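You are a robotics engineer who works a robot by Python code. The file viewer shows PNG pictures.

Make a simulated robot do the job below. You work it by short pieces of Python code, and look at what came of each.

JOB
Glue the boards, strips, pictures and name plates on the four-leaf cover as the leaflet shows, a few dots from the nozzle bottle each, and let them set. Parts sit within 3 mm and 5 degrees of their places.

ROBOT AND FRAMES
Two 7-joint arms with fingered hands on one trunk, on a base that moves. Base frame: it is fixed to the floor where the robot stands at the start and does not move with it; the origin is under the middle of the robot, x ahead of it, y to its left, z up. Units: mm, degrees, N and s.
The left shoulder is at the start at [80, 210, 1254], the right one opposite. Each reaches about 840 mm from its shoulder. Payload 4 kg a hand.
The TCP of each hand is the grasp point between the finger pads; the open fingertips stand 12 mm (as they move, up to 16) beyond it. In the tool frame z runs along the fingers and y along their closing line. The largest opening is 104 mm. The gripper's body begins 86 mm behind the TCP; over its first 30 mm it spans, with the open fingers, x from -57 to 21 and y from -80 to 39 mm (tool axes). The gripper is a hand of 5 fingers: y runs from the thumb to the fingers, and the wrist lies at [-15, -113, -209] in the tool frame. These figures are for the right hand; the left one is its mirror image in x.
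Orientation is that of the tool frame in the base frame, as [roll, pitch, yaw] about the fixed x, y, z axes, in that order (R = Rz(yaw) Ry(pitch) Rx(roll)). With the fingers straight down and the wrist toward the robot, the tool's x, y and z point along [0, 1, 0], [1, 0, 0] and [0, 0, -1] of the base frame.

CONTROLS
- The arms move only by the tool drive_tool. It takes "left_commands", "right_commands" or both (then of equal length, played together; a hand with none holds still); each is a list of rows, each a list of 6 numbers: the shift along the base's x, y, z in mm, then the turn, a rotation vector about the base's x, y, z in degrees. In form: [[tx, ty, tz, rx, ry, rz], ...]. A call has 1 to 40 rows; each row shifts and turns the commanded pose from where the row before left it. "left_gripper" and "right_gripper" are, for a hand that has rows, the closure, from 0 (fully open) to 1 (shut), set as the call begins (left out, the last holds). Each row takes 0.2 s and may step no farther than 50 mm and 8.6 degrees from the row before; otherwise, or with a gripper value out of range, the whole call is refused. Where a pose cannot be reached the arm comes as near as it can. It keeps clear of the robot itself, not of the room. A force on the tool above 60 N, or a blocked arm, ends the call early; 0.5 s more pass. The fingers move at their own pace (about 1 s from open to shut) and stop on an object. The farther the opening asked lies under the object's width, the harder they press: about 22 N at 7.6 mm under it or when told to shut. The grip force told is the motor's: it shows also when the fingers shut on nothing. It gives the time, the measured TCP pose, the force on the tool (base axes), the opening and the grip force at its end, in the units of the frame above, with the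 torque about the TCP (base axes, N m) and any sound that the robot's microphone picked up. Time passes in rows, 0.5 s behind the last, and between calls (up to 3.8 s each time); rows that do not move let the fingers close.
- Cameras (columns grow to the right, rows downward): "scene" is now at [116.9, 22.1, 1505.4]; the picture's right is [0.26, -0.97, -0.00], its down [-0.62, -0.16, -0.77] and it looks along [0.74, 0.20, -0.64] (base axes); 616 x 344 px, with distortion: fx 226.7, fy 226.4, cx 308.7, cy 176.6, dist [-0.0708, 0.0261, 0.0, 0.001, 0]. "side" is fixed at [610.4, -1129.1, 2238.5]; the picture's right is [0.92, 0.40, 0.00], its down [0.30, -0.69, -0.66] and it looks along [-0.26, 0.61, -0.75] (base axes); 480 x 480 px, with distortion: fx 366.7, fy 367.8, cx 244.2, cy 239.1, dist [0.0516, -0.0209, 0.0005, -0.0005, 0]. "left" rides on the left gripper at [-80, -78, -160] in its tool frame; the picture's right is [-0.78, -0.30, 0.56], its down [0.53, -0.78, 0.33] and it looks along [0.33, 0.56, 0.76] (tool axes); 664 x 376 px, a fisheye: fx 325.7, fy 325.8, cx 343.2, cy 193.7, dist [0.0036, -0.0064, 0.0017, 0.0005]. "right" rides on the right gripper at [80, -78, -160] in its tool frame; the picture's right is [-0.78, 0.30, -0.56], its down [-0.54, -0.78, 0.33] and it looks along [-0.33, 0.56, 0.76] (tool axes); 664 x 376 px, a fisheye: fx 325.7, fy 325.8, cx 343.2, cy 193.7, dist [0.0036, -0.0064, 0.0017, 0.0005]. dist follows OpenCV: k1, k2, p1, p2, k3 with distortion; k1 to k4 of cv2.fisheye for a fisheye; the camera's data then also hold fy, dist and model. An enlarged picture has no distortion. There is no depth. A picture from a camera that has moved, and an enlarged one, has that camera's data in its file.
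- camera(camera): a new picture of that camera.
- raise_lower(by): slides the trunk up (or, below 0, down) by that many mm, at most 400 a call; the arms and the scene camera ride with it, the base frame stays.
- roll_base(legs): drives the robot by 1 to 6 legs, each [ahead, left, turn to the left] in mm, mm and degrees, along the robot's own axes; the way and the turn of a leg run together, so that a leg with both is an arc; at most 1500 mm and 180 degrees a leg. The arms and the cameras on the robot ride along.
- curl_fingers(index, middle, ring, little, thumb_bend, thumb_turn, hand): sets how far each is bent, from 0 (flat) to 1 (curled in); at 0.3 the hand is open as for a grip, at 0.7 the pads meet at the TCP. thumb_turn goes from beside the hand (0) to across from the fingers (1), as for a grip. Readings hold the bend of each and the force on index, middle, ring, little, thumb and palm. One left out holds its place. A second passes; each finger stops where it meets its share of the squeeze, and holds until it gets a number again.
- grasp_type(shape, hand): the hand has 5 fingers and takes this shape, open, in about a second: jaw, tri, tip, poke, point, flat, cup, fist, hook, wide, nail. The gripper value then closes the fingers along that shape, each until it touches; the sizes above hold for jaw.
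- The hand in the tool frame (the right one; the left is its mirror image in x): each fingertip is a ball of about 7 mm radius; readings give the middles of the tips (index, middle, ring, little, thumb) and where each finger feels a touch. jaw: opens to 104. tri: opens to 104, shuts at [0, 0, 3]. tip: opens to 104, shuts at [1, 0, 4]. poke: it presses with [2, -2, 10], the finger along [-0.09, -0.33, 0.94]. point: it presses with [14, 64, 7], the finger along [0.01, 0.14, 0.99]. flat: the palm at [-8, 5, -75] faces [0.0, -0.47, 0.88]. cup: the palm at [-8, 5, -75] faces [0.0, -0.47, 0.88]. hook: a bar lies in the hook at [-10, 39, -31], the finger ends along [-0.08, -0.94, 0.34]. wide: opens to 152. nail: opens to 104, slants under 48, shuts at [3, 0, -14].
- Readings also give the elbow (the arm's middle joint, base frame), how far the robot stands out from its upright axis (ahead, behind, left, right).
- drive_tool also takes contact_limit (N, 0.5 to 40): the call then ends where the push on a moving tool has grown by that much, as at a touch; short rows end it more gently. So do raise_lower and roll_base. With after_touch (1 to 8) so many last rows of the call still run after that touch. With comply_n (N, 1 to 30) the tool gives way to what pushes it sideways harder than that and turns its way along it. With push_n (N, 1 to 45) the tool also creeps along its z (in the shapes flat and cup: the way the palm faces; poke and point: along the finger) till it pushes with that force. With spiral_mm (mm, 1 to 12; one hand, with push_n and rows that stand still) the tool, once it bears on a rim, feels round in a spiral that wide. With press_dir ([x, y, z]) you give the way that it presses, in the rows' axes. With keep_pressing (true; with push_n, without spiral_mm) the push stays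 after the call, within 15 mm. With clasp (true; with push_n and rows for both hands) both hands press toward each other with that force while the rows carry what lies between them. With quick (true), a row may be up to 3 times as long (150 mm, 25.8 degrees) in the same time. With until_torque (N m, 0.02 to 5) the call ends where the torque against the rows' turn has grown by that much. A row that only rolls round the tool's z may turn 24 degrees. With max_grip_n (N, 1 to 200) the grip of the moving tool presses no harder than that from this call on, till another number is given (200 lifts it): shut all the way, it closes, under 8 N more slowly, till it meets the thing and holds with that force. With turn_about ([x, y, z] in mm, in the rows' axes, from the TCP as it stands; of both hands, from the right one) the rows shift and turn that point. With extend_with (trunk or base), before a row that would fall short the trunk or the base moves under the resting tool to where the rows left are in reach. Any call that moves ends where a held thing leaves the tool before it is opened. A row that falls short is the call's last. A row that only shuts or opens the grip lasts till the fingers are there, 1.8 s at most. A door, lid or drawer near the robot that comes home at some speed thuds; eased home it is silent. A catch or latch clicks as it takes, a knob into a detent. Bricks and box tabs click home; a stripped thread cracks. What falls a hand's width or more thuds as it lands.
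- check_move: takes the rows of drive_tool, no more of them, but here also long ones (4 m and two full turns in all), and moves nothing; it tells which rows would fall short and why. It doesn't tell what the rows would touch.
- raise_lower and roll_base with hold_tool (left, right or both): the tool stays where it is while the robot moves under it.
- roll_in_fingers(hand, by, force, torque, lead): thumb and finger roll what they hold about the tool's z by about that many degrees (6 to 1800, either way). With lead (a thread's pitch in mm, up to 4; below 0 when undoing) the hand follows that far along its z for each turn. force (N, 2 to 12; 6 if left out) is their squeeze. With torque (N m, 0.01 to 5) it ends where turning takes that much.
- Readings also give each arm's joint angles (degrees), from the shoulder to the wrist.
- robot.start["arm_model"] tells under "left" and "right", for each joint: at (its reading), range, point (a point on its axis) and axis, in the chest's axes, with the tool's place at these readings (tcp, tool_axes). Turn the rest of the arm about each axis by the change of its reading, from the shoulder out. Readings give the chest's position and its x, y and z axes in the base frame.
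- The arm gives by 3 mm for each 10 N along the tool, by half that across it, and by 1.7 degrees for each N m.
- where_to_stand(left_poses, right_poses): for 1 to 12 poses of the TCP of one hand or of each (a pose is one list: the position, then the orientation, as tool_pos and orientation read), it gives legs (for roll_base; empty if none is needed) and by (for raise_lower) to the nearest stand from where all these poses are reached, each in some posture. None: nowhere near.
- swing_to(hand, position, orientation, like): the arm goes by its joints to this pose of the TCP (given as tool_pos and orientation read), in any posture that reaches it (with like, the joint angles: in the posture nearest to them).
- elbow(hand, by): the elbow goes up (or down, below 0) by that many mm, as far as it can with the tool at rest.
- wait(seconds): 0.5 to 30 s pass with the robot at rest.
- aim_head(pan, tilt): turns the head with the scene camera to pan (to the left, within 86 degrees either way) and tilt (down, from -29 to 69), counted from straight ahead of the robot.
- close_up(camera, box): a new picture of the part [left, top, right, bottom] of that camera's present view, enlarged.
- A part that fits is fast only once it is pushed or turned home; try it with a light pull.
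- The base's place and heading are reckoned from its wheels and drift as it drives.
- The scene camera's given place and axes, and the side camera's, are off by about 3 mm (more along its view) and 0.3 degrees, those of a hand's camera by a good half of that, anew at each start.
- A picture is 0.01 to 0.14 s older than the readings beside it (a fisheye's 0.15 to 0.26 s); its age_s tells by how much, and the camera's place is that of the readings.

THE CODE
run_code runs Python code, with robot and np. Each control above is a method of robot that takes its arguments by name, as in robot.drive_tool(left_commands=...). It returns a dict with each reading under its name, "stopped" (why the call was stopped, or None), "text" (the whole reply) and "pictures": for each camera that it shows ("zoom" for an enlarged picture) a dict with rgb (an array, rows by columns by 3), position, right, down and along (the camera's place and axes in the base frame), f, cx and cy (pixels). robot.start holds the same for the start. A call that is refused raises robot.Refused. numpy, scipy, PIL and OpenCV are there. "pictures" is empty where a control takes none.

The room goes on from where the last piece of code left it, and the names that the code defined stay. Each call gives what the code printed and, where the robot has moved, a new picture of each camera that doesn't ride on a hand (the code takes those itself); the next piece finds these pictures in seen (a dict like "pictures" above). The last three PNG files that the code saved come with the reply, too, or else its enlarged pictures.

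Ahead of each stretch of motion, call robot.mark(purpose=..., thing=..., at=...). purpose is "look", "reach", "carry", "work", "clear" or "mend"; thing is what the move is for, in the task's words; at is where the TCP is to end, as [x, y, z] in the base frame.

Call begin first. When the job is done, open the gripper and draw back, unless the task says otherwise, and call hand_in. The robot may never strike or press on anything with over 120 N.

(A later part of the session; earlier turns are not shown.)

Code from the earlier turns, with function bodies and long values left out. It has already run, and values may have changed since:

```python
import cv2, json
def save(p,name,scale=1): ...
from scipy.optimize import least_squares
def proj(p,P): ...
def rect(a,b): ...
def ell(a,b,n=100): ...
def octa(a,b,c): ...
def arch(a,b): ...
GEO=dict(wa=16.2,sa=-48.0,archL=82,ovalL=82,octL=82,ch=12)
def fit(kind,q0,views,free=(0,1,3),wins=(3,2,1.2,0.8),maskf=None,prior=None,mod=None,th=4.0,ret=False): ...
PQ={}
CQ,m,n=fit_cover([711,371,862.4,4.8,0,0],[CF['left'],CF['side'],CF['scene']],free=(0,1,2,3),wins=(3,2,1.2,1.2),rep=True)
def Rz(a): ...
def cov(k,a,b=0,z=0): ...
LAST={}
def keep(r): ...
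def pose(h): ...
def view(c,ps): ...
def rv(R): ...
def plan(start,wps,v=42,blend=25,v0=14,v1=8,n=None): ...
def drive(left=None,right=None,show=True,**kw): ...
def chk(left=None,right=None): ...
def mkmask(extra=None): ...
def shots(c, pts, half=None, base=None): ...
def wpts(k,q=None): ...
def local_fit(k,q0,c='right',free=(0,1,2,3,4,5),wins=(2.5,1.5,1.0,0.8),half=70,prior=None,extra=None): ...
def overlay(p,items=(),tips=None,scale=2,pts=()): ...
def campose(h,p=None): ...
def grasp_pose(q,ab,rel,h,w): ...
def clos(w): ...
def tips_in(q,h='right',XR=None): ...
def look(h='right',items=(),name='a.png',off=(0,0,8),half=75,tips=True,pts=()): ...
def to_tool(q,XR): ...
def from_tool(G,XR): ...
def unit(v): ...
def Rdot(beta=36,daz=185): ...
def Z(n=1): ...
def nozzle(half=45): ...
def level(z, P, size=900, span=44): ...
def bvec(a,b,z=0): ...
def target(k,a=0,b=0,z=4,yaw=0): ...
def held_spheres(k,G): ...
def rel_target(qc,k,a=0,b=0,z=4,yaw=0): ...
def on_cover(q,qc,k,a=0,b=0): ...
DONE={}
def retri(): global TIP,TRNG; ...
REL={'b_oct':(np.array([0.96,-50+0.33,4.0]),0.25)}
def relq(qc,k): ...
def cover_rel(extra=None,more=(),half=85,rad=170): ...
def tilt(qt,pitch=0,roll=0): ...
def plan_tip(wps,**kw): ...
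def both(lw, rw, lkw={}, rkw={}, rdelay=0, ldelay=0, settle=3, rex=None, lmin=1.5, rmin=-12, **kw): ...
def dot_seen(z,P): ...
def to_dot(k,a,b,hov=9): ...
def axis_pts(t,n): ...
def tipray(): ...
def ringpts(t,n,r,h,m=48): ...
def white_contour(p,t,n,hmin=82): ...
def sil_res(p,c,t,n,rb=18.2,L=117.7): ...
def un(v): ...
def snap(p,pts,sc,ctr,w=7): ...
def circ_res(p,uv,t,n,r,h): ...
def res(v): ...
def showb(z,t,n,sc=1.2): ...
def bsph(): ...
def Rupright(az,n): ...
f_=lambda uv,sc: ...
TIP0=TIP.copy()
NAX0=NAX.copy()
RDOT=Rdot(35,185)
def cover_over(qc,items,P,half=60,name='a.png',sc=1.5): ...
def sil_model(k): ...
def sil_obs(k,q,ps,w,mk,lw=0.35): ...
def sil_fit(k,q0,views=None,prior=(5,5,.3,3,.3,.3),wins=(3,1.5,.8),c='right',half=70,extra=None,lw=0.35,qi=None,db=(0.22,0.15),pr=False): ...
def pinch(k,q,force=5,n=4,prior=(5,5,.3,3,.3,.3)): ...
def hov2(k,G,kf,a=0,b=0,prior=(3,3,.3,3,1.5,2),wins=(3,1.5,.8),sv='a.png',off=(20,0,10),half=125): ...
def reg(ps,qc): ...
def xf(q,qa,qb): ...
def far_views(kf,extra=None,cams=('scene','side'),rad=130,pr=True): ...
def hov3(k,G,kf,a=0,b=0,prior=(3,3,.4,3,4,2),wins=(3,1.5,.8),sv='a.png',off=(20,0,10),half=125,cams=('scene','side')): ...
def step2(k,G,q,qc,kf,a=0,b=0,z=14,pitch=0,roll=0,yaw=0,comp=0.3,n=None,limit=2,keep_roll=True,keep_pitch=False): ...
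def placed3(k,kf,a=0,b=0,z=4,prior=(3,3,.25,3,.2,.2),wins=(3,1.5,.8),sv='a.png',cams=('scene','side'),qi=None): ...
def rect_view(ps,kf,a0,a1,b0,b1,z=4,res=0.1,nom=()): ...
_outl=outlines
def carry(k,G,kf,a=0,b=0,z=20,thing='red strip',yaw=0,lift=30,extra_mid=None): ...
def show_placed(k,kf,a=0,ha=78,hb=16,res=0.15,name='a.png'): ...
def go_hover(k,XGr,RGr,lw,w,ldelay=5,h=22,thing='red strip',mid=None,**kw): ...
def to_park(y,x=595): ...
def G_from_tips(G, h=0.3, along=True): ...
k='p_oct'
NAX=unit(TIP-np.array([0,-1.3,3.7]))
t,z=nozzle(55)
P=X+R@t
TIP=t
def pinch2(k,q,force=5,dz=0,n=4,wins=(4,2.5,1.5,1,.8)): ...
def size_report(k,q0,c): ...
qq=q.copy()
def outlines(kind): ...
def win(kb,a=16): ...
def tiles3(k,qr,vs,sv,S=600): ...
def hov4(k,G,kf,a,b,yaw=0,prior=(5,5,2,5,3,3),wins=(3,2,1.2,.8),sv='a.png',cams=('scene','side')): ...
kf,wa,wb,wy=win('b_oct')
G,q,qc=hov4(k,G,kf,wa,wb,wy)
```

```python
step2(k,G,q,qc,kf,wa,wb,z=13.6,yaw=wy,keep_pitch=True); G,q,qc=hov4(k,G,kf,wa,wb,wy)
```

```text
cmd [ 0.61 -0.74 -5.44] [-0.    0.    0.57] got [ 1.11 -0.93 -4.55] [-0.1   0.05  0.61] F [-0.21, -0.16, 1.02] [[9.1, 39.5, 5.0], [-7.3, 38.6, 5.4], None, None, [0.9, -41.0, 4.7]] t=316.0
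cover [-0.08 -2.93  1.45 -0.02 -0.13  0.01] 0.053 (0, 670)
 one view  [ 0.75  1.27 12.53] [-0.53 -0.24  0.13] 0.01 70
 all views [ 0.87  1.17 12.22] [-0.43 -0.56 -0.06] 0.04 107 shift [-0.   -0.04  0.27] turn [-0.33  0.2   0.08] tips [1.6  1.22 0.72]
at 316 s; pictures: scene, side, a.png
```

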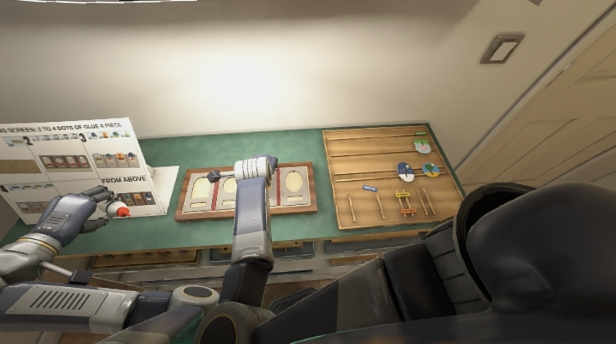

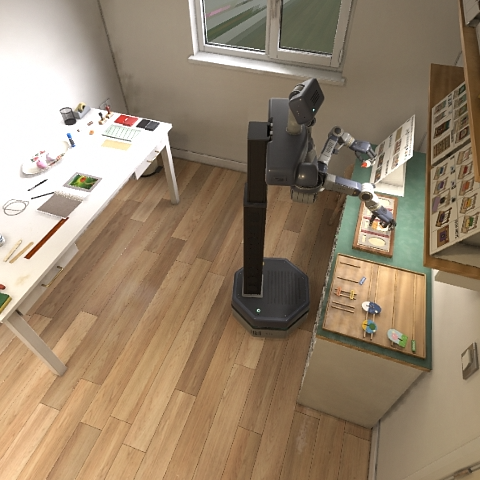

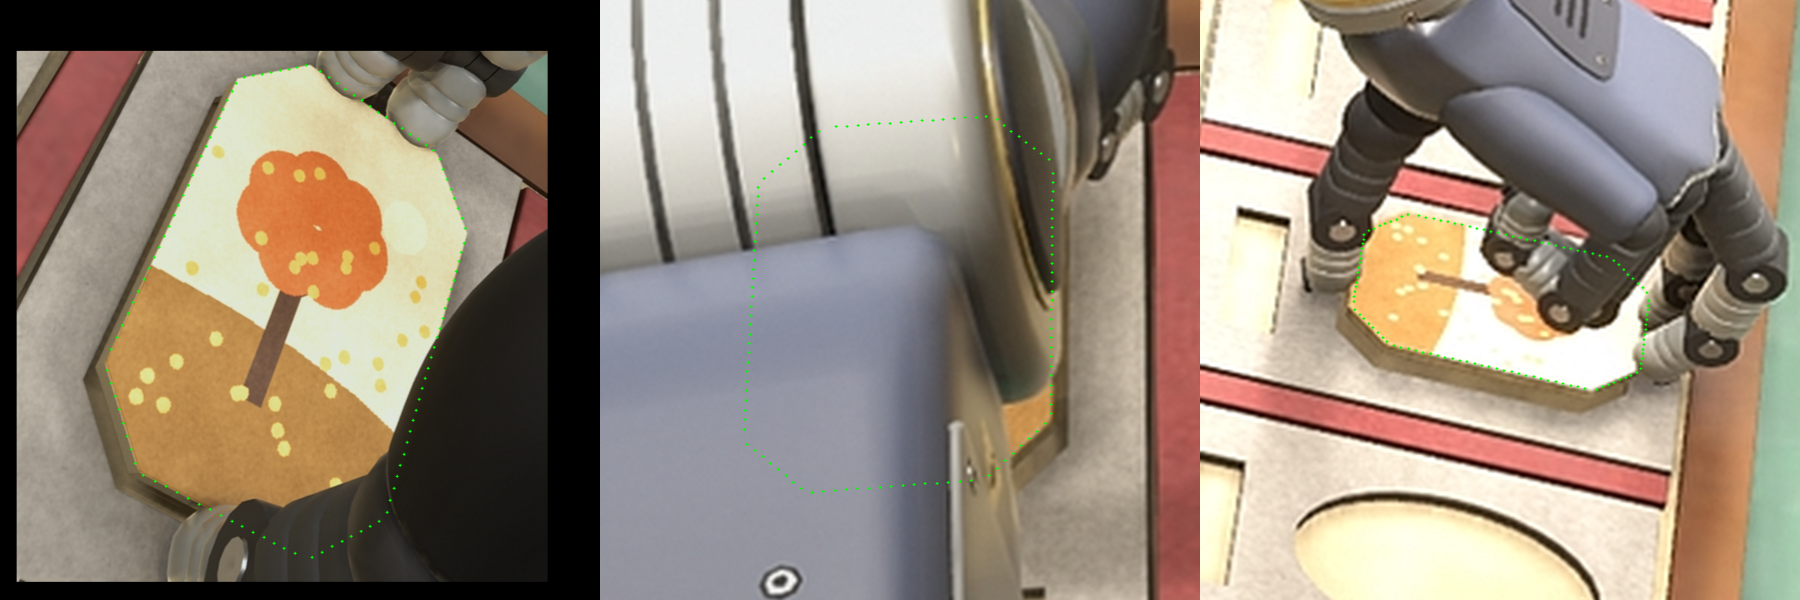

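```python
def fine(k,G,q,qc,kf,a,b,yaw,dz=0.0,gain=1.0):
    d0,r0=on_cover(q,qc,kf,a,b); d=-bvec(d0[0],d0[1],0)*gain+[0,0,dz]; dy=yaw-r0[2]; dy=dy if abs(dy)>0.25 else 0
    X,R=campose('right'); d=d+np.cross([0,0,np.radians(dy)],X-q[:3]); r=drive(right=np.vstack([np.r_[d,0,0,dy],Z(3)]),show=False); print('cmd',(d@Rz(CQ[3])),dy,'F',r['right_mean force'],'t=%.1f'%r['clock'])
fine(k,G,q,qc,kf,wa,wb,wy,dz=0.7); G,q,qc=hov4(k,G,kf,wa,wb,wy)
```

```text
cmd [-0.87 -1.17  0.7 ] 0 F [0.16, -0.4, 0.11] t=316.9
cover [ 0.5  -1.66 -0.48 -0.04 -0.06 -0.06] 0.055 (0, 714)
 one view  [-0.11 -0.17 13.24] [-0.56 -0.42  0.1 ] 0.01 69
 all views [-0.06 -0.21 13.12] [-0.55 -0.51 -0.13] 0.02 91 shift [ 0.03  0.01 -0.06] turn [ 0.14 -0.11  0.03] tips [1.67 1.26 0.55]
at 317 s; pictures: scene, side, a.png
```

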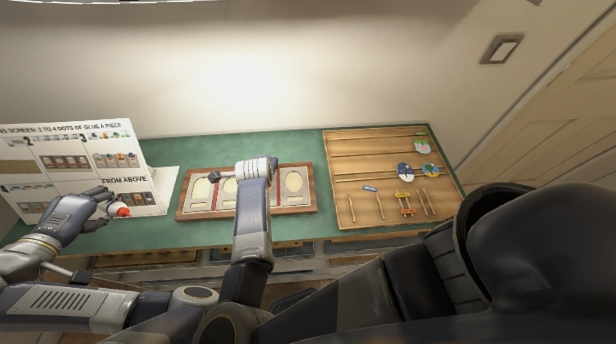

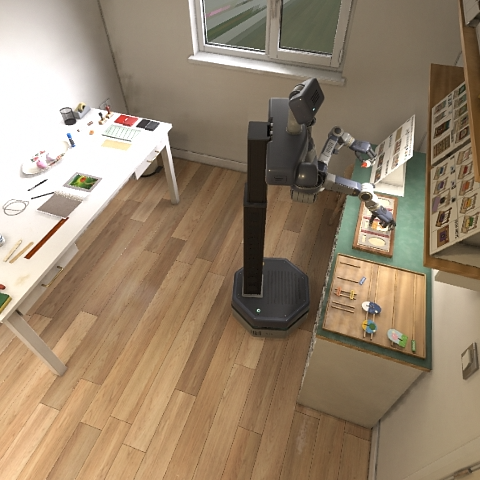

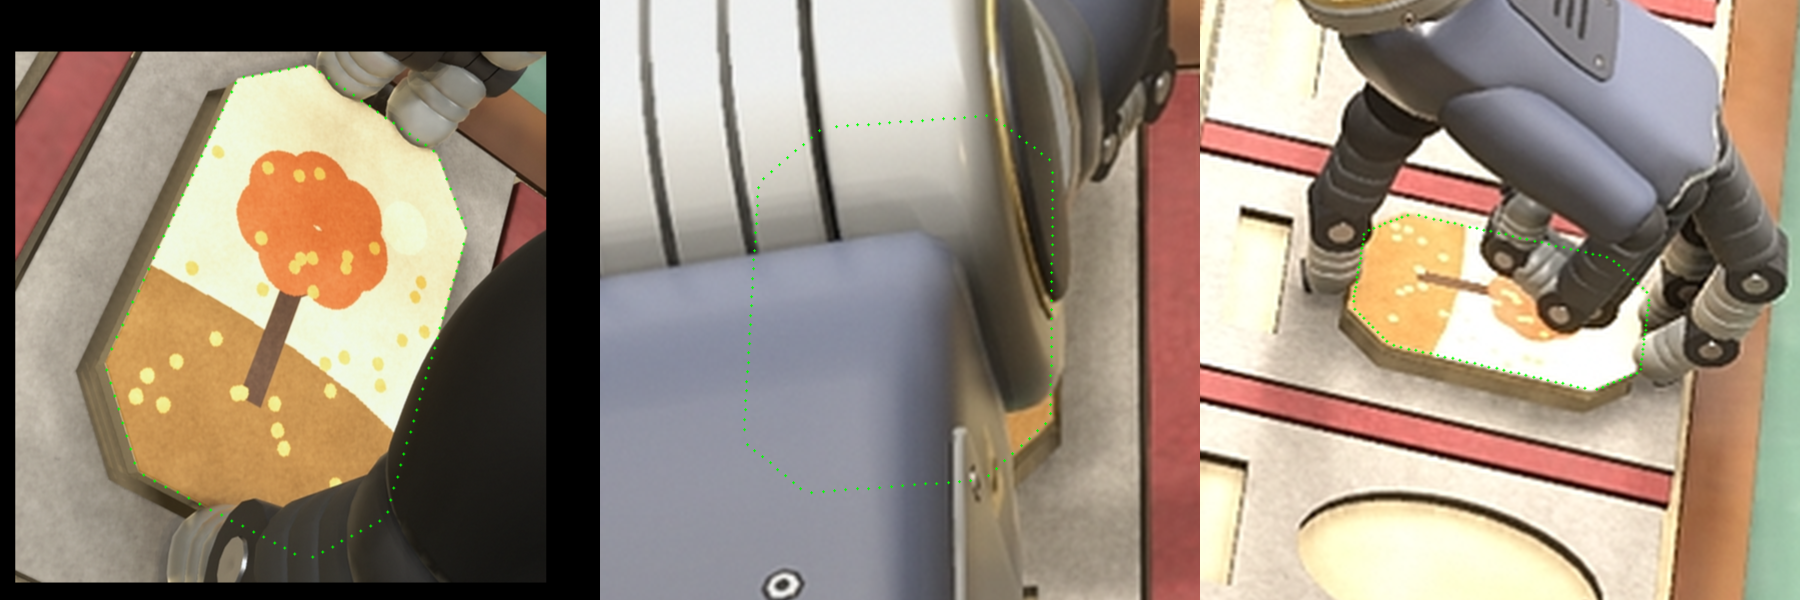

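```python
robot.mark(purpose='clear',thing='autumn picture',at=[float(v) for v in pose('right')[0]]); r=drive(right=Z(3),right_gripper=clos(83),show=False)
def show_win(k,kf,a,b,yaw,ha=46,hb=34,res=0.14,name='a.png'):
    (qc,e,n),ps=cover_rel(); qt=target(kf,a,b,4,yaw); vr=reg(view('right',shots('right',wpts(k,qt)[::3],60)),qc); vs=far_views(kf,pr=False)
    save(np.hstack([rect_view(v_,kf,a-ha,a+ha,-hb,hb,res=res,nom=[(k,qt)]) for v_ in [vr]+vs]),name); return qc,[vr]+vs
qc,vs=show_win(k,kf,wa,wb,wy); look('right',[],'b.png',off=(0,0,12),half=105,tips=False)
```

```text
at 318 s; pictures: scene, side, a.png, b.png
```

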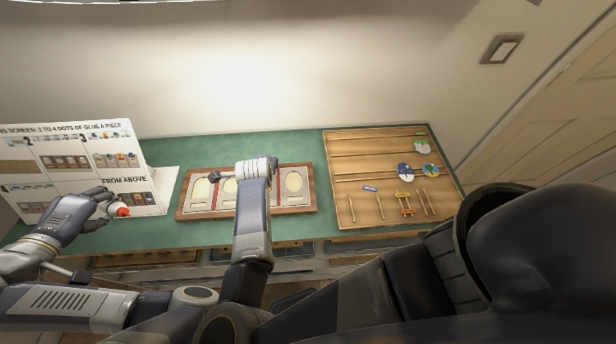

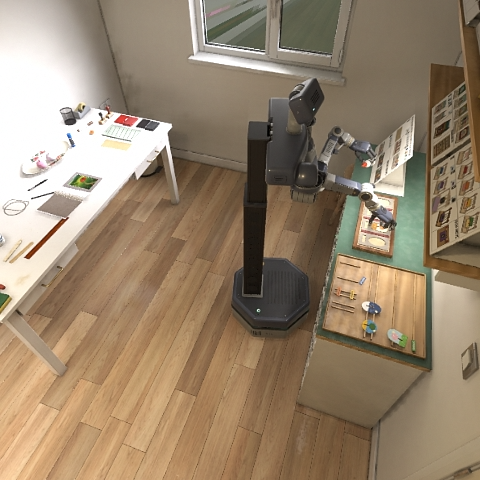

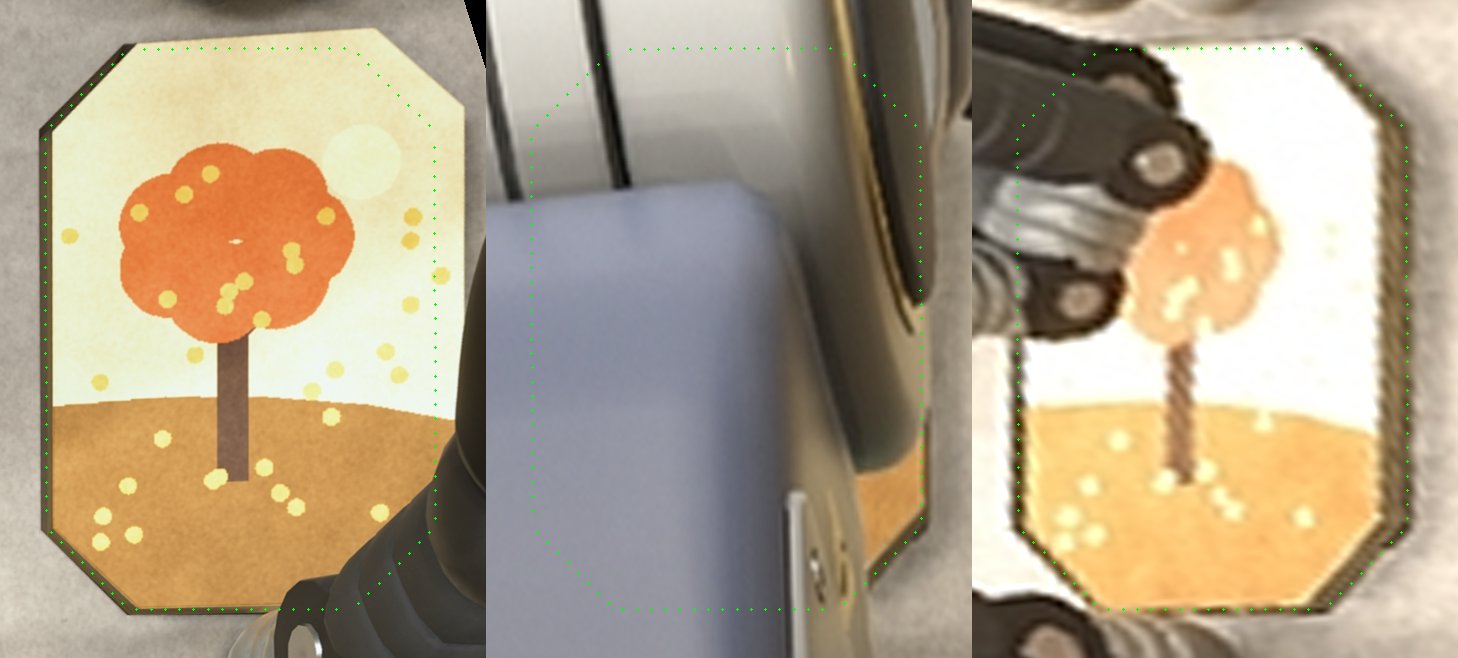

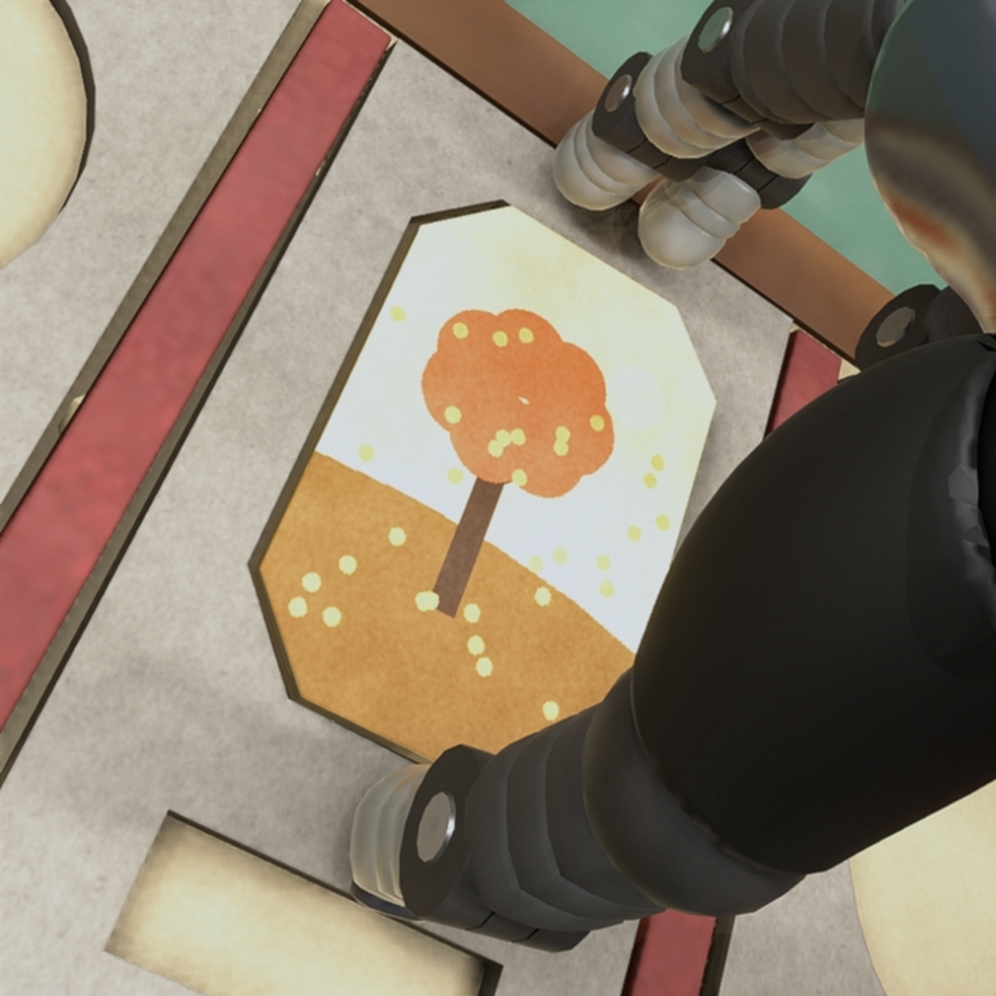

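```python
q0=tilt(target(kf,wa,wb-1,6,wy),0,-4.2); qr,e,n=fit(k,q0,vs,free=range(6),wins=(2,1.2,.8,.6),maskf=mkmask(),prior=(3,3,1,3,2,2)); print(on_cover(qr,CQ,kf,wa,wb),e,n); tiles3(k,qr,vs,'a.png')
qflat=rel_target(qc,kf,wa,wb,4,wy); print(tips_in(qflat))
```

```text
(array([ 0.01, -0.96,  6.23]), array([-5.43, -0.42,  0.11])) 0.05 153
[[ 47.71   7.76  10.5 ]
 [ 48.33  -8.44  10.68]
 [-48.76  -2.47   9.41]]
at 318 s; pictures: a.png
```

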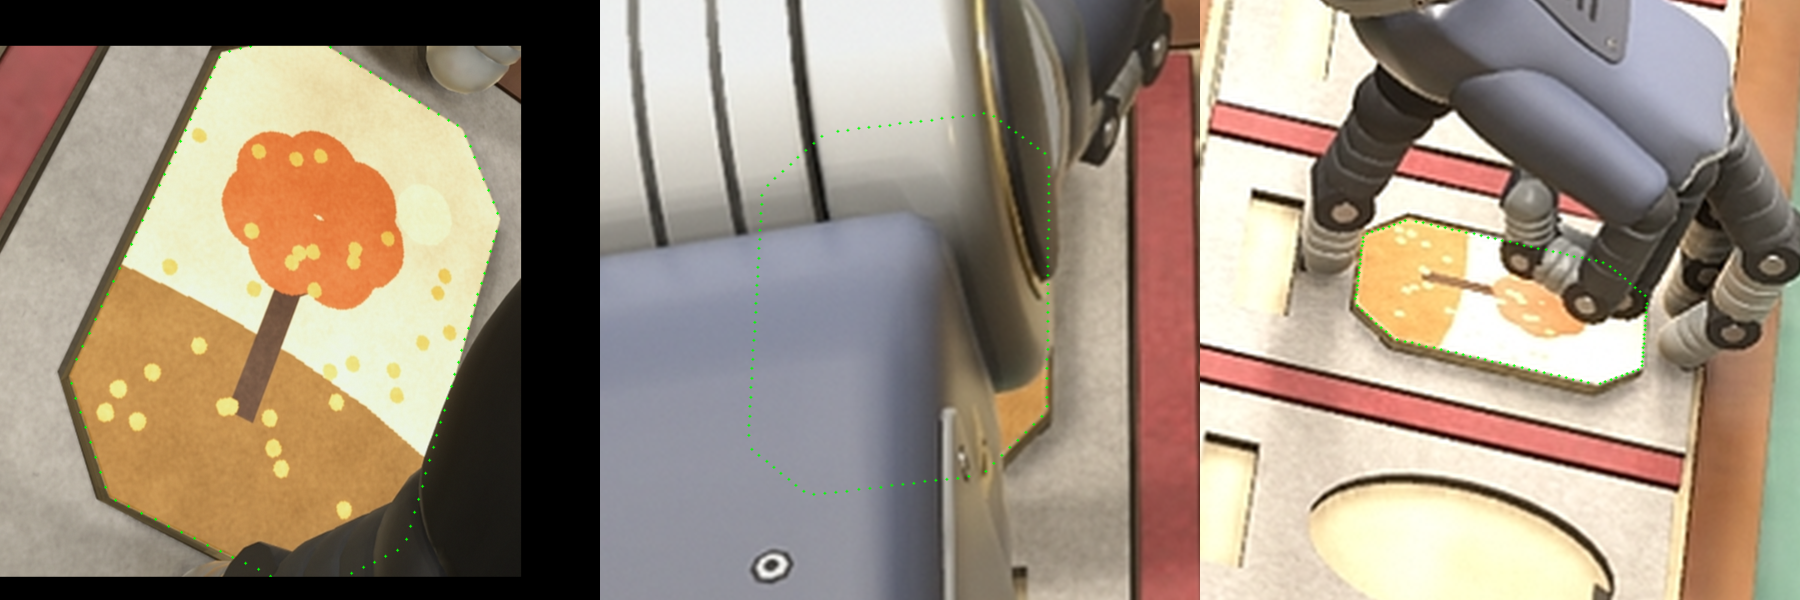

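```python
def seat(k,qflat,dirab,w=40,rise=4.6,L=3.0,push=2.5,ab=(0,0),rel=0,hold=4,h0=13.8,thing='picture'):
    # press on the part and slide it along dirab
    Xp,Rp_=grasp_pose(qflat,ab,rel,h0,w); X,R=campose('right'); u=bvec(*unit(np.array(dirab,float))) if L else np.zeros(3)
    robot.mark(purpose='work',thing=thing,at=[float(v) for v in Xp+u*L-[0,0,4.5]])
    drive(right=np.array([[0,0,rise*.6,0,0,0],[0,0,rise*.4,0,0,0]]),show=False)
    d=Xp-u*L/2-(X+[0,0,rise]); rr=rv(Rp_@R.T); n=int(max(3,np.ceil(np.linalg.norm(d)/8)))
    drive(right=np.tile(np.r_[d,rr]/n,(n,1)),right_gripper=clos(w),max_grip_n=10,show=False)
    r=drive(right=np.vstack([Z(2),np.tile(np.r_[u*L/3,0,0,0],(3 if L else 0,1)),Z(hold)]),push_n=push); return r
r=seat(k,qflat,(0,1),thing='autumn picture')
qc,vs=show_win(k,kf,wa,wb,wy); look('right',[],'b.png',off=(0,0,12),half=105,tips=False)
```

```text
t=322.6 stop=None
 l [571.4, 661.0, 992.8] [147.5, -14.0, 83.8] F[0.0, -0.6, -0.8] w=27.6 gf=12.8 ff=[6.4, 5.0, 0.0, 0.0, 12.3, 0.0] q=[-5, 23, 64, 104, 48, -94, -82]
 r [725.6, 318.6, 880.0] [178.1, 0.0, 95.1] F[0.9, 0.3, 4.1] w=41.2 gf=0.1 ff=[0.0, 0.1, 0.0, 0.0, 4.4, 0.1] q=[-80, 65, 99, 86, -69, -42, 7]
 left_mean force: [-0.11, -0.03, -0.49] | left_touch: [[-8.7, 17.5, 4.3], [7.8, 15.7, 5.8], -, -, [-0.3, -20.4, 3.8]] | right_mean force: [0.19, -0.37, 2.5] | right_touch: [-, -, -, -, [-5.8, -29.2, 10.8]] | right joints allow a turn about the tool's z of: [120.0, -190.0]
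at 323 s; pictures: scene, side, a.png, b.png
```

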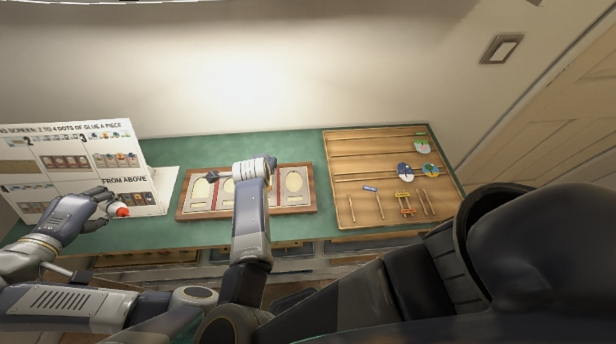

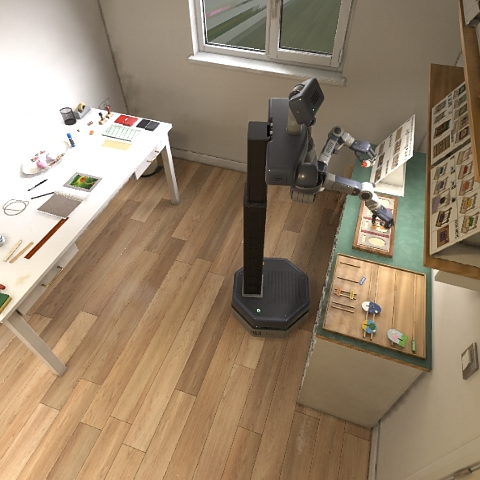

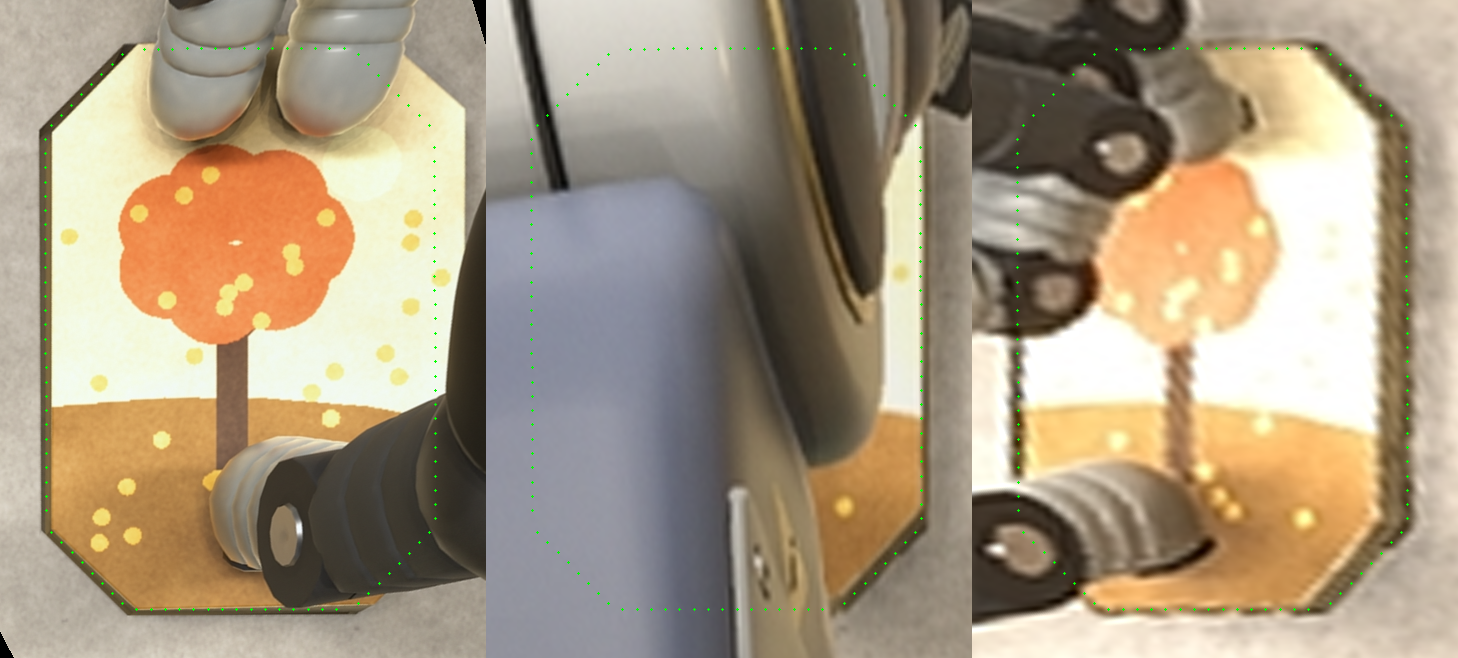

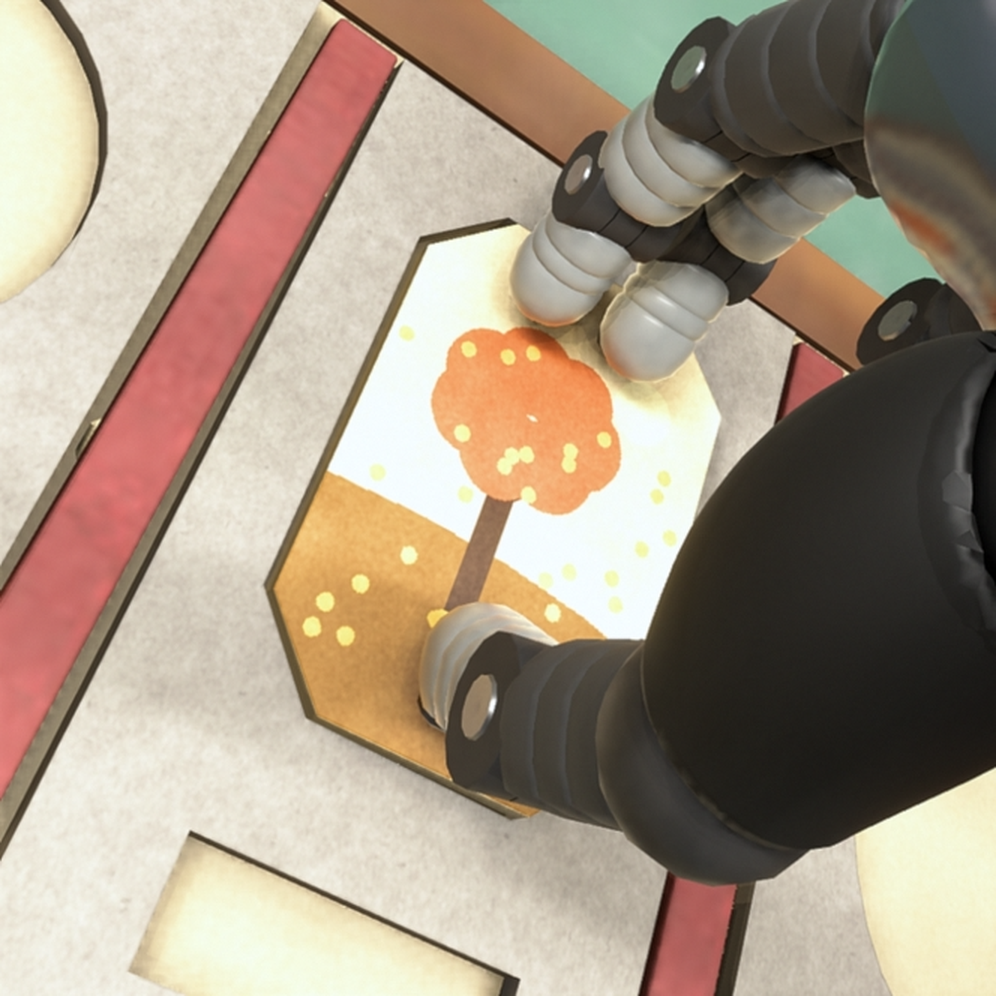

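```python
r=drive(right=np.vstack([np.tile(np.r_[bvec(0,1.0),0,0,0],(3,1)),Z(3)]),push_n=3)
qc,vs=show_win(k,kf,wa,wb,wy); print(tips_in(rel_target(qc,kf,wa,wb,4,wy)))
```

```text
t=324.1 stop=None
 l [571.1, 661.0, 992.9] [147.5, -14.0, 83.8] F[-0.1, 0.2, -1.0] w=27.6 gf=13.3 ff=[6.5, 5.0, 0.1, 0.0, 12.5, 0.1] q=[-5, 23, 64, 104, 48, -94, -82]
 r [725.9, 322.7, 877.2] [178.0, -0.1, 95.2] F[-0.1, -0.8, 5.7] w=39.8 gf=0.1 ff=[0.1, 0.1, 0.0, 0.0, 5.3, 0.0] q=[-80, 64, 99, 86, -70, -41, 8]
 left_mean force: [0.18, 0.02, -1.0] | left_touch: [[-9.0, 16.5, 4.0], [8.0, 16.3, 5.5], -, -, [-0.2, -19.8, 4.4]] | right_mean force: [0.1, 0.36, 2.5] | right_touch: [-, -, -, -, [3.7, -31.7, 12.7]] | right joints allow a turn about the tool's z of: [120.0, -190.0]
[[ 28.35  14.14   9.89]
 [ 28.13  -2.36  10.18]
 [-27.03   5.14  10.05]]
at 324 s; pictures: scene, side, a.png
```

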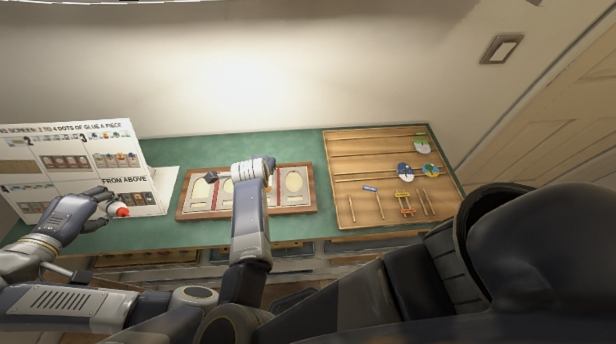

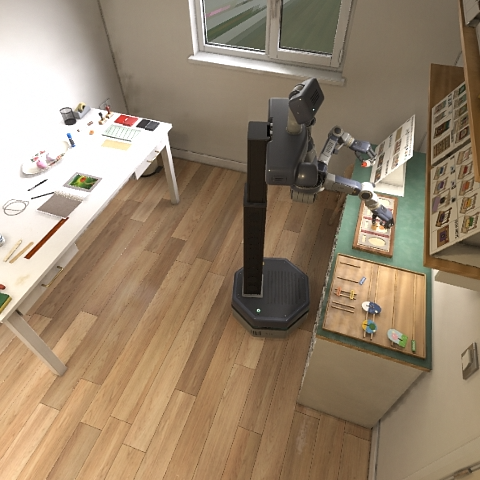

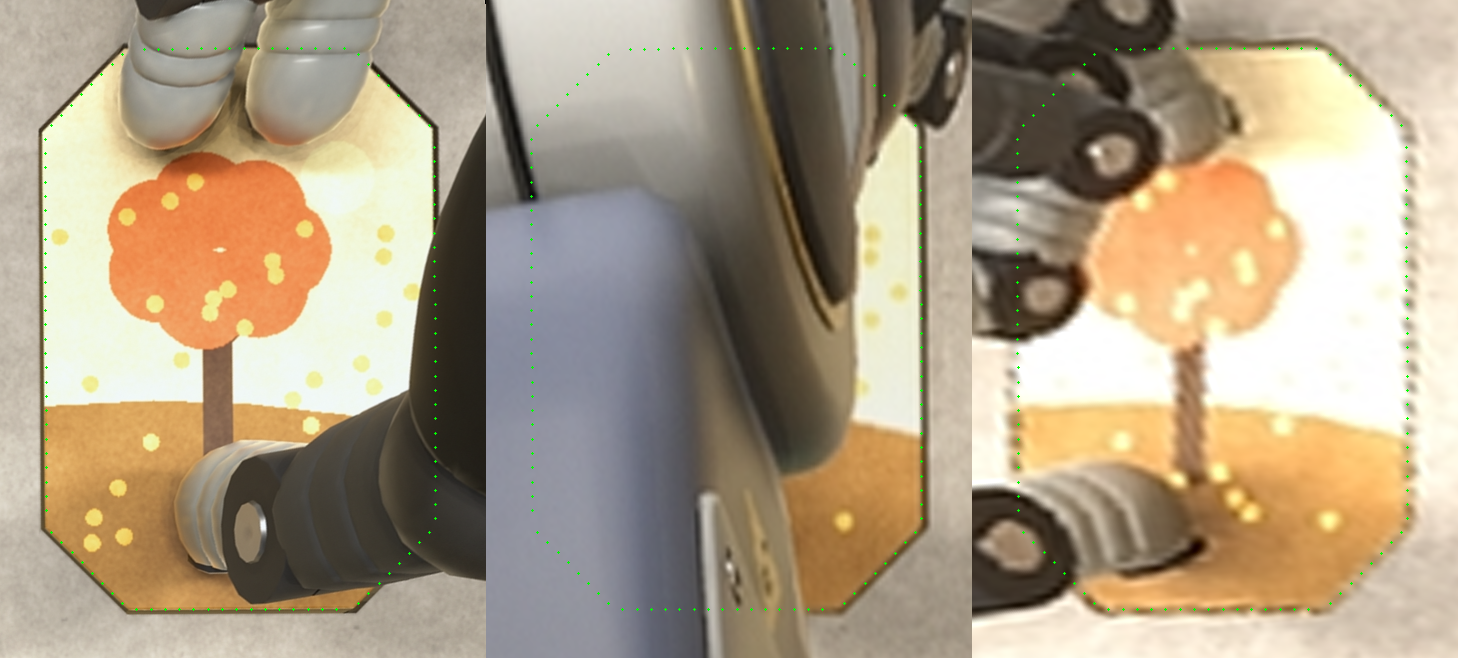

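```python
REL[k]=(np.array([wa+0.2,-50+wb+0.3,4.]),wy); DONE[k]=relq(CQ,k)
def set_rdot(h=36,daz=185):
    global RDOT,TIP0,NAX0,NAX
    NAX=unit(TIP-np.array([0,-1.3,3.7])); TIP0=TIP.copy(); NAX0=NAX.copy(); c_=np.array([-83,-83,-167.]); b=min(np.arange(15,65,.25),key=lambda b:abs((Rdot(b,daz)@(c_-TIP))[2]-h)); old=RDOT; RDOT=Rdot(b,daz); print('theta %.1f beta %.1f'%(np.degrees(np.arctan2(-NAX[2],-NAX[0])),b),rv(RDOT@old.T))
retri(); set_rdot()
def go_hover(k,XGr,RGr,lw,w,ldelay=5,h=22,thing='red strip',mid=None,lift=0,**kw):
    X,R=campose('right'); robot.mark(purpose='reach',thing=thing,at=[float(v) for v in XGr+[0,0,h]]); u=unit(np.r_[XGr[:2]-X[:2],0]); w0=[]
    if lift: drive(right=np.array([[0,0,3,0,0,0],[0,0,lift-3,0,0,0]]),show=False); X=X+[0,0,lift]; X0=campose('right')[0]
    return both(lw,[(X+u*10+[0,0,18],None),(X+u*60+[0,0,34],None)]+(mid or [])+[(XGr-u*60+[0,0,h+33],RGr),(XGr+[0,0,h+14],RGr),(XGr+[0,0,h],RGr)],ldelay=ldelay,right_gripper=clos(w),**kw)
k='p_oval'; XGr,RGr=grasp_pose(PQ[k],(-0.8,0),0,0,79); kf,wa,wb,wy=win('b_oval')
X,R=campose('right'); robot.mark(purpose='clear',thing='autumn picture',at=[float(v) for v in X+[0,0,12]]); r=drive(right=np.array([[0,0,4,0,0,0],[0,0,8,0,0,0]]),show=False)
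_cp=campose
r=go_hover(k,XGr,RGr,to_dot(3,35,9,hov=11),90,ldelay=3,thing='winter picture')
(q,e,n),ps=local_fit(k,PQ[k],free=(0,1,3),wins=(4,2.5,1.5)); (q,e,n),ps=local_fit(k,q,free=(0,1,2,3),wins=(1.5,1,.8)); print(q,e,n); print(tips_in(q)); look('right',[(k,q,(0,255,0))],'b.png',off=(0,0,25),half=120)
t,z=nozzle(55); print(t,TIP); X,R=campose('left'); P=X+R@t; print((P-cov(3,0,0))@Rz(CQ[3])); save(level(z,P,span=70),'a.png')
```

```text
retri [-66.31   0.24 -33.02] 147.6754581583218 [0.1, 0.1] was [-67.52  -0.46 -32.22] 147.88137573213314
theta 29.0 beta 42.5 [7.02 0.74 0.67]
L 23 {'bench': (29, 14, 19), 'cover': (5, 14, 19)}
R 18 {'tray': (13, 13, 2)}
Traceback (most recent call last):
  File "code150", line 13, in <module>
    r=go_hover(k,XGr,RGr,to_dot(3,35,9,hov=11),90,ldelay=3,thing='winter picture')
  File "code150", line 9, in go_hover
    return both(lw,[(X+u*10+[0,0,18],None),(X+u*60+[0,0,34],None)]+(mid or [])+[(XGr-u*60+[0,0,h+33],RGr),(XGr+[0,0,h+14],RGr),(XGr+[0,0,h],RGr)],ldelay=ldelay,right_gripper=clos(w),**kw)
  File "code73", line 15, in both
    if not(ok and c.startswith('every')): raise RuntimeError('not run: '+c.split('\nleft finger')[0].split('\nright finger')[0])
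                                          ^^^^^^^^^^^^^^^^^^^^^^^^^^^^^^^^^^^^^^^^^^^^^^^^^^^^^^^^^^^^^^^^^^^^^^^^^^^^^^^^^^^^^^
RuntimeError: not run: left hand would fall short: row 19 (row 19: the arm would meet the other arm; short by 5.0 mm and 1.0 degrees; another posture of the arm reaches the last pose; with extend_with the robot looks for a place from which the rows are in reach)
at 325 s; pictures: scene, side, 2455_zoom.png, 2457_zoom.png
```

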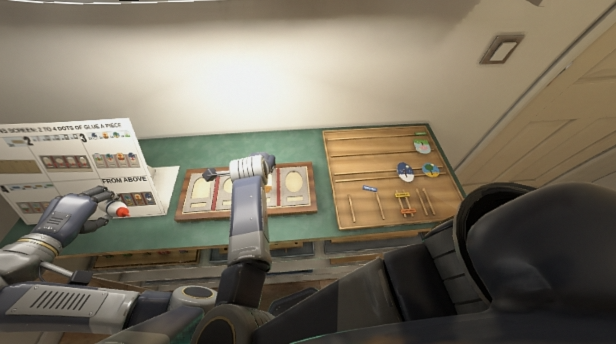

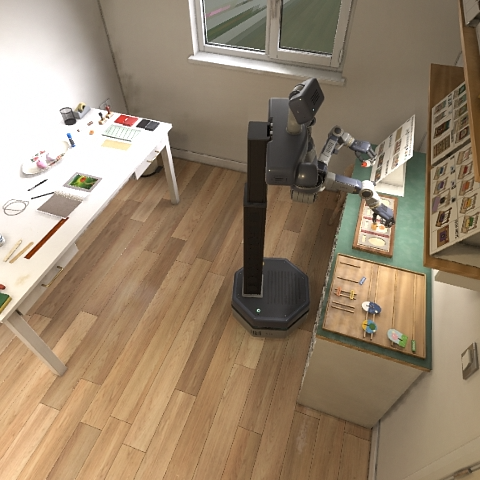

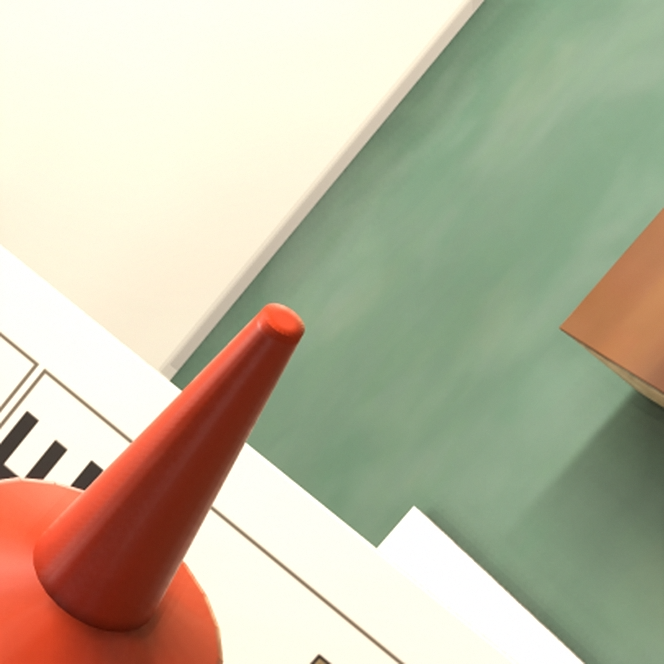

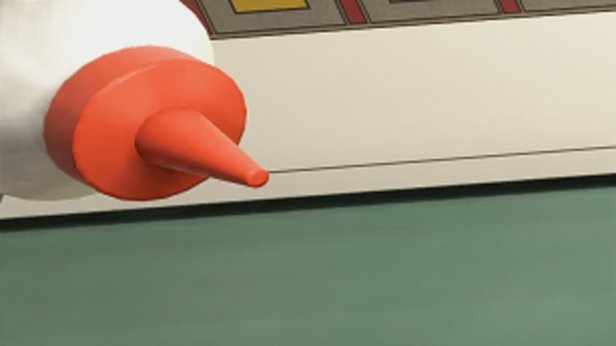

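```python
def try_both(lw,rw,ldelay):
    lr,lP,lR=plan_tip(lw); lr=np.vstack([Z(ldelay),lr,Z(3)]); rr,rP,rR=plan(campose('right'),rw); rr=np.vstack([rr,Z(3)]); return chk(lr,rr).split('\nleft finger')[0][:170]
X,R=campose('right'); u=unit(np.r_[XGr[:2]-X[:2],0]); rw=[(X+u*10+[0,0,18],None),(X+u*60+[0,0,34],None),(XGr-u*60+[0,0,55],RGr),(XGr+[0,0,36],RGr),(XGr+[0,0,22],RGr)]
print(LAST['right_elbow'],LAST['left_elbow'])
for daz in (185,170,160):
    set_rdot(36,daz)
    for ld in (3,10): print(daz,ld,try_both(to_dot(3,35,9,hov=11),rw,ld))
set_rdot(36,185)
```

```text
[310.9, 258.6, 1131.1] [342.4, 399.4, 976.1]
theta 29.0 beta 42.5 [0. 0. 0.]
185 3 left hand would fall short: row 19 (row 19: the arm would meet the other arm; short by 5.0 mm and 1.0 degrees; another posture of the arm reaches the last pose; with exte
185 10 left hand would fall short: row 26 (row 26: the arm would meet the other arm; short by 7.0 mm and 1.0 degrees; another posture of the arm reaches the last pose; with exte
theta 29.0 beta 42.5 [  0.   0. -15.]
170 3 every row is in reach
170 10 every row is in reach
theta 29.0 beta 42.5 [ -0.  -0. -10.]
160 3 every row is in reach
160 10 every row is in reach
theta 29.0 beta 42.5 [-0.  0. 25.]
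at 325 s; pictures: scene, side
```

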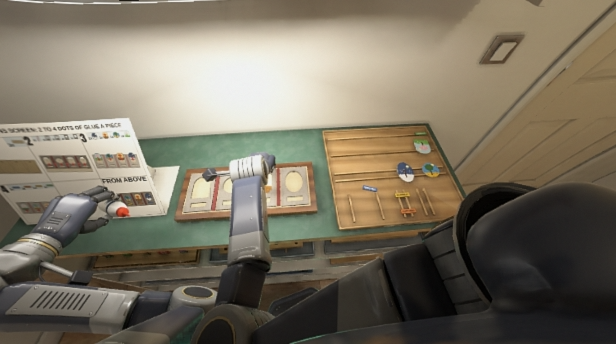

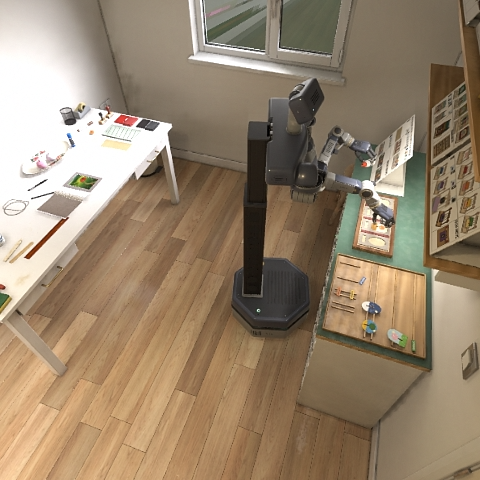

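```python
set_rdot(36,160)
def go_hover(k,XGr,RGr,lw,w,ldelay=5,h=22,thing='red strip',mid=None,**kw):
    X,R=campose('right'); robot.mark(purpose='reach',thing=thing,at=[float(v) for v in XGr+[0,0,h]]); u=unit(np.r_[XGr[:2]-X[:2],0])
    return both(lw,[(X+u*10+[0,0,14],None),(X+u*60+[0,0,28],None)]+(mid or [])+[(XGr-u*60+[0,0,h+33],RGr),(XGr+[0,0,h+14],RGr),(XGr+[0,0,h],RGr)],ldelay=ldelay,right_gripper=clos(w),**kw)
r=go_hover(k,XGr,RGr,to_dot(3,35,9,hov=11),90,ldelay=3,thing='winter picture',left_gripper=1.0,max_grip_n=7.5)
(q,e,n),ps=local_fit(k,PQ[k],free=(0,1,3),wins=(4,2.5,1.5)); (q,e,n),ps=local_fit(k,q,free=(0,1,2,3),wins=(1.5,1,.8)); print(q,e,n); print(tips_in(q)); look('right',[(k,q,(0,255,0))],'b.png',off=(0,0,25),half=120)
t,z=nozzle(55); print(t,TIP); X,R=campose('left'); P=X+R@t; print((P-cov(3,0,0))@Rz(CQ[3])); save(level(z,P,span=70),'a.png')
```

```text
theta 29.0 beta 42.5 [  0.  -0. -25.]
L 25 {'bench': (29, 16, 19), 'cover': (5, 16, 19)}
R 18 {'tray': (13, 13, 2)}
t=330.7 stop=None
 l [800.5, 208.7, 931.3] [-105.0, -63.7, -63.6] F[0.1, -0.5, -1.5] w=27.6 gf=7.8 ff=[4.3, 2.5, 0.1, 0.0, 6.8, 0.0] q=[-58, 20, 24, 78, 8, -28, -123]
 r [777.3, -160.0, 882.7] [178.9, -0.1, 94.6] F[-1.1, 0.5, -0.5] w=91.5 gf=0.1 ff=[0.0, 0.0, 0.1, 0.0, 0.0, 0.1] q=[-4, 44, 86, 96, -8, -85, -71]
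 left_mean force: [-0.06, 0.17, -1.05] | left_touch: [[-8.0, 18.0, 4.0], [8.1, 14.8, 6.1], -, -, [0.0, -19.4, 4.0]] | right_mean force: [-0.13, -0.14, -0.1] | left joints allow a turn about the tool's z of: [40.0, -20.0] | right joints allow a turn about the tool's z of: [210.0, -120.0]
[ 775.83 -160.86  858.16    4.93   -0.     -0.  ] 0.03 78
[[ 53.34   9.23  20.78]
 [ 53.25  -7.87  20.05]
 [-51.91   1.01  19.44]]
[-65.58   0.69 -33.38] [-66.31   0.24 -33.02]
[39.59  6.2  13.95]
at 331 s; pictures: scene, side, b.png, a.png
```

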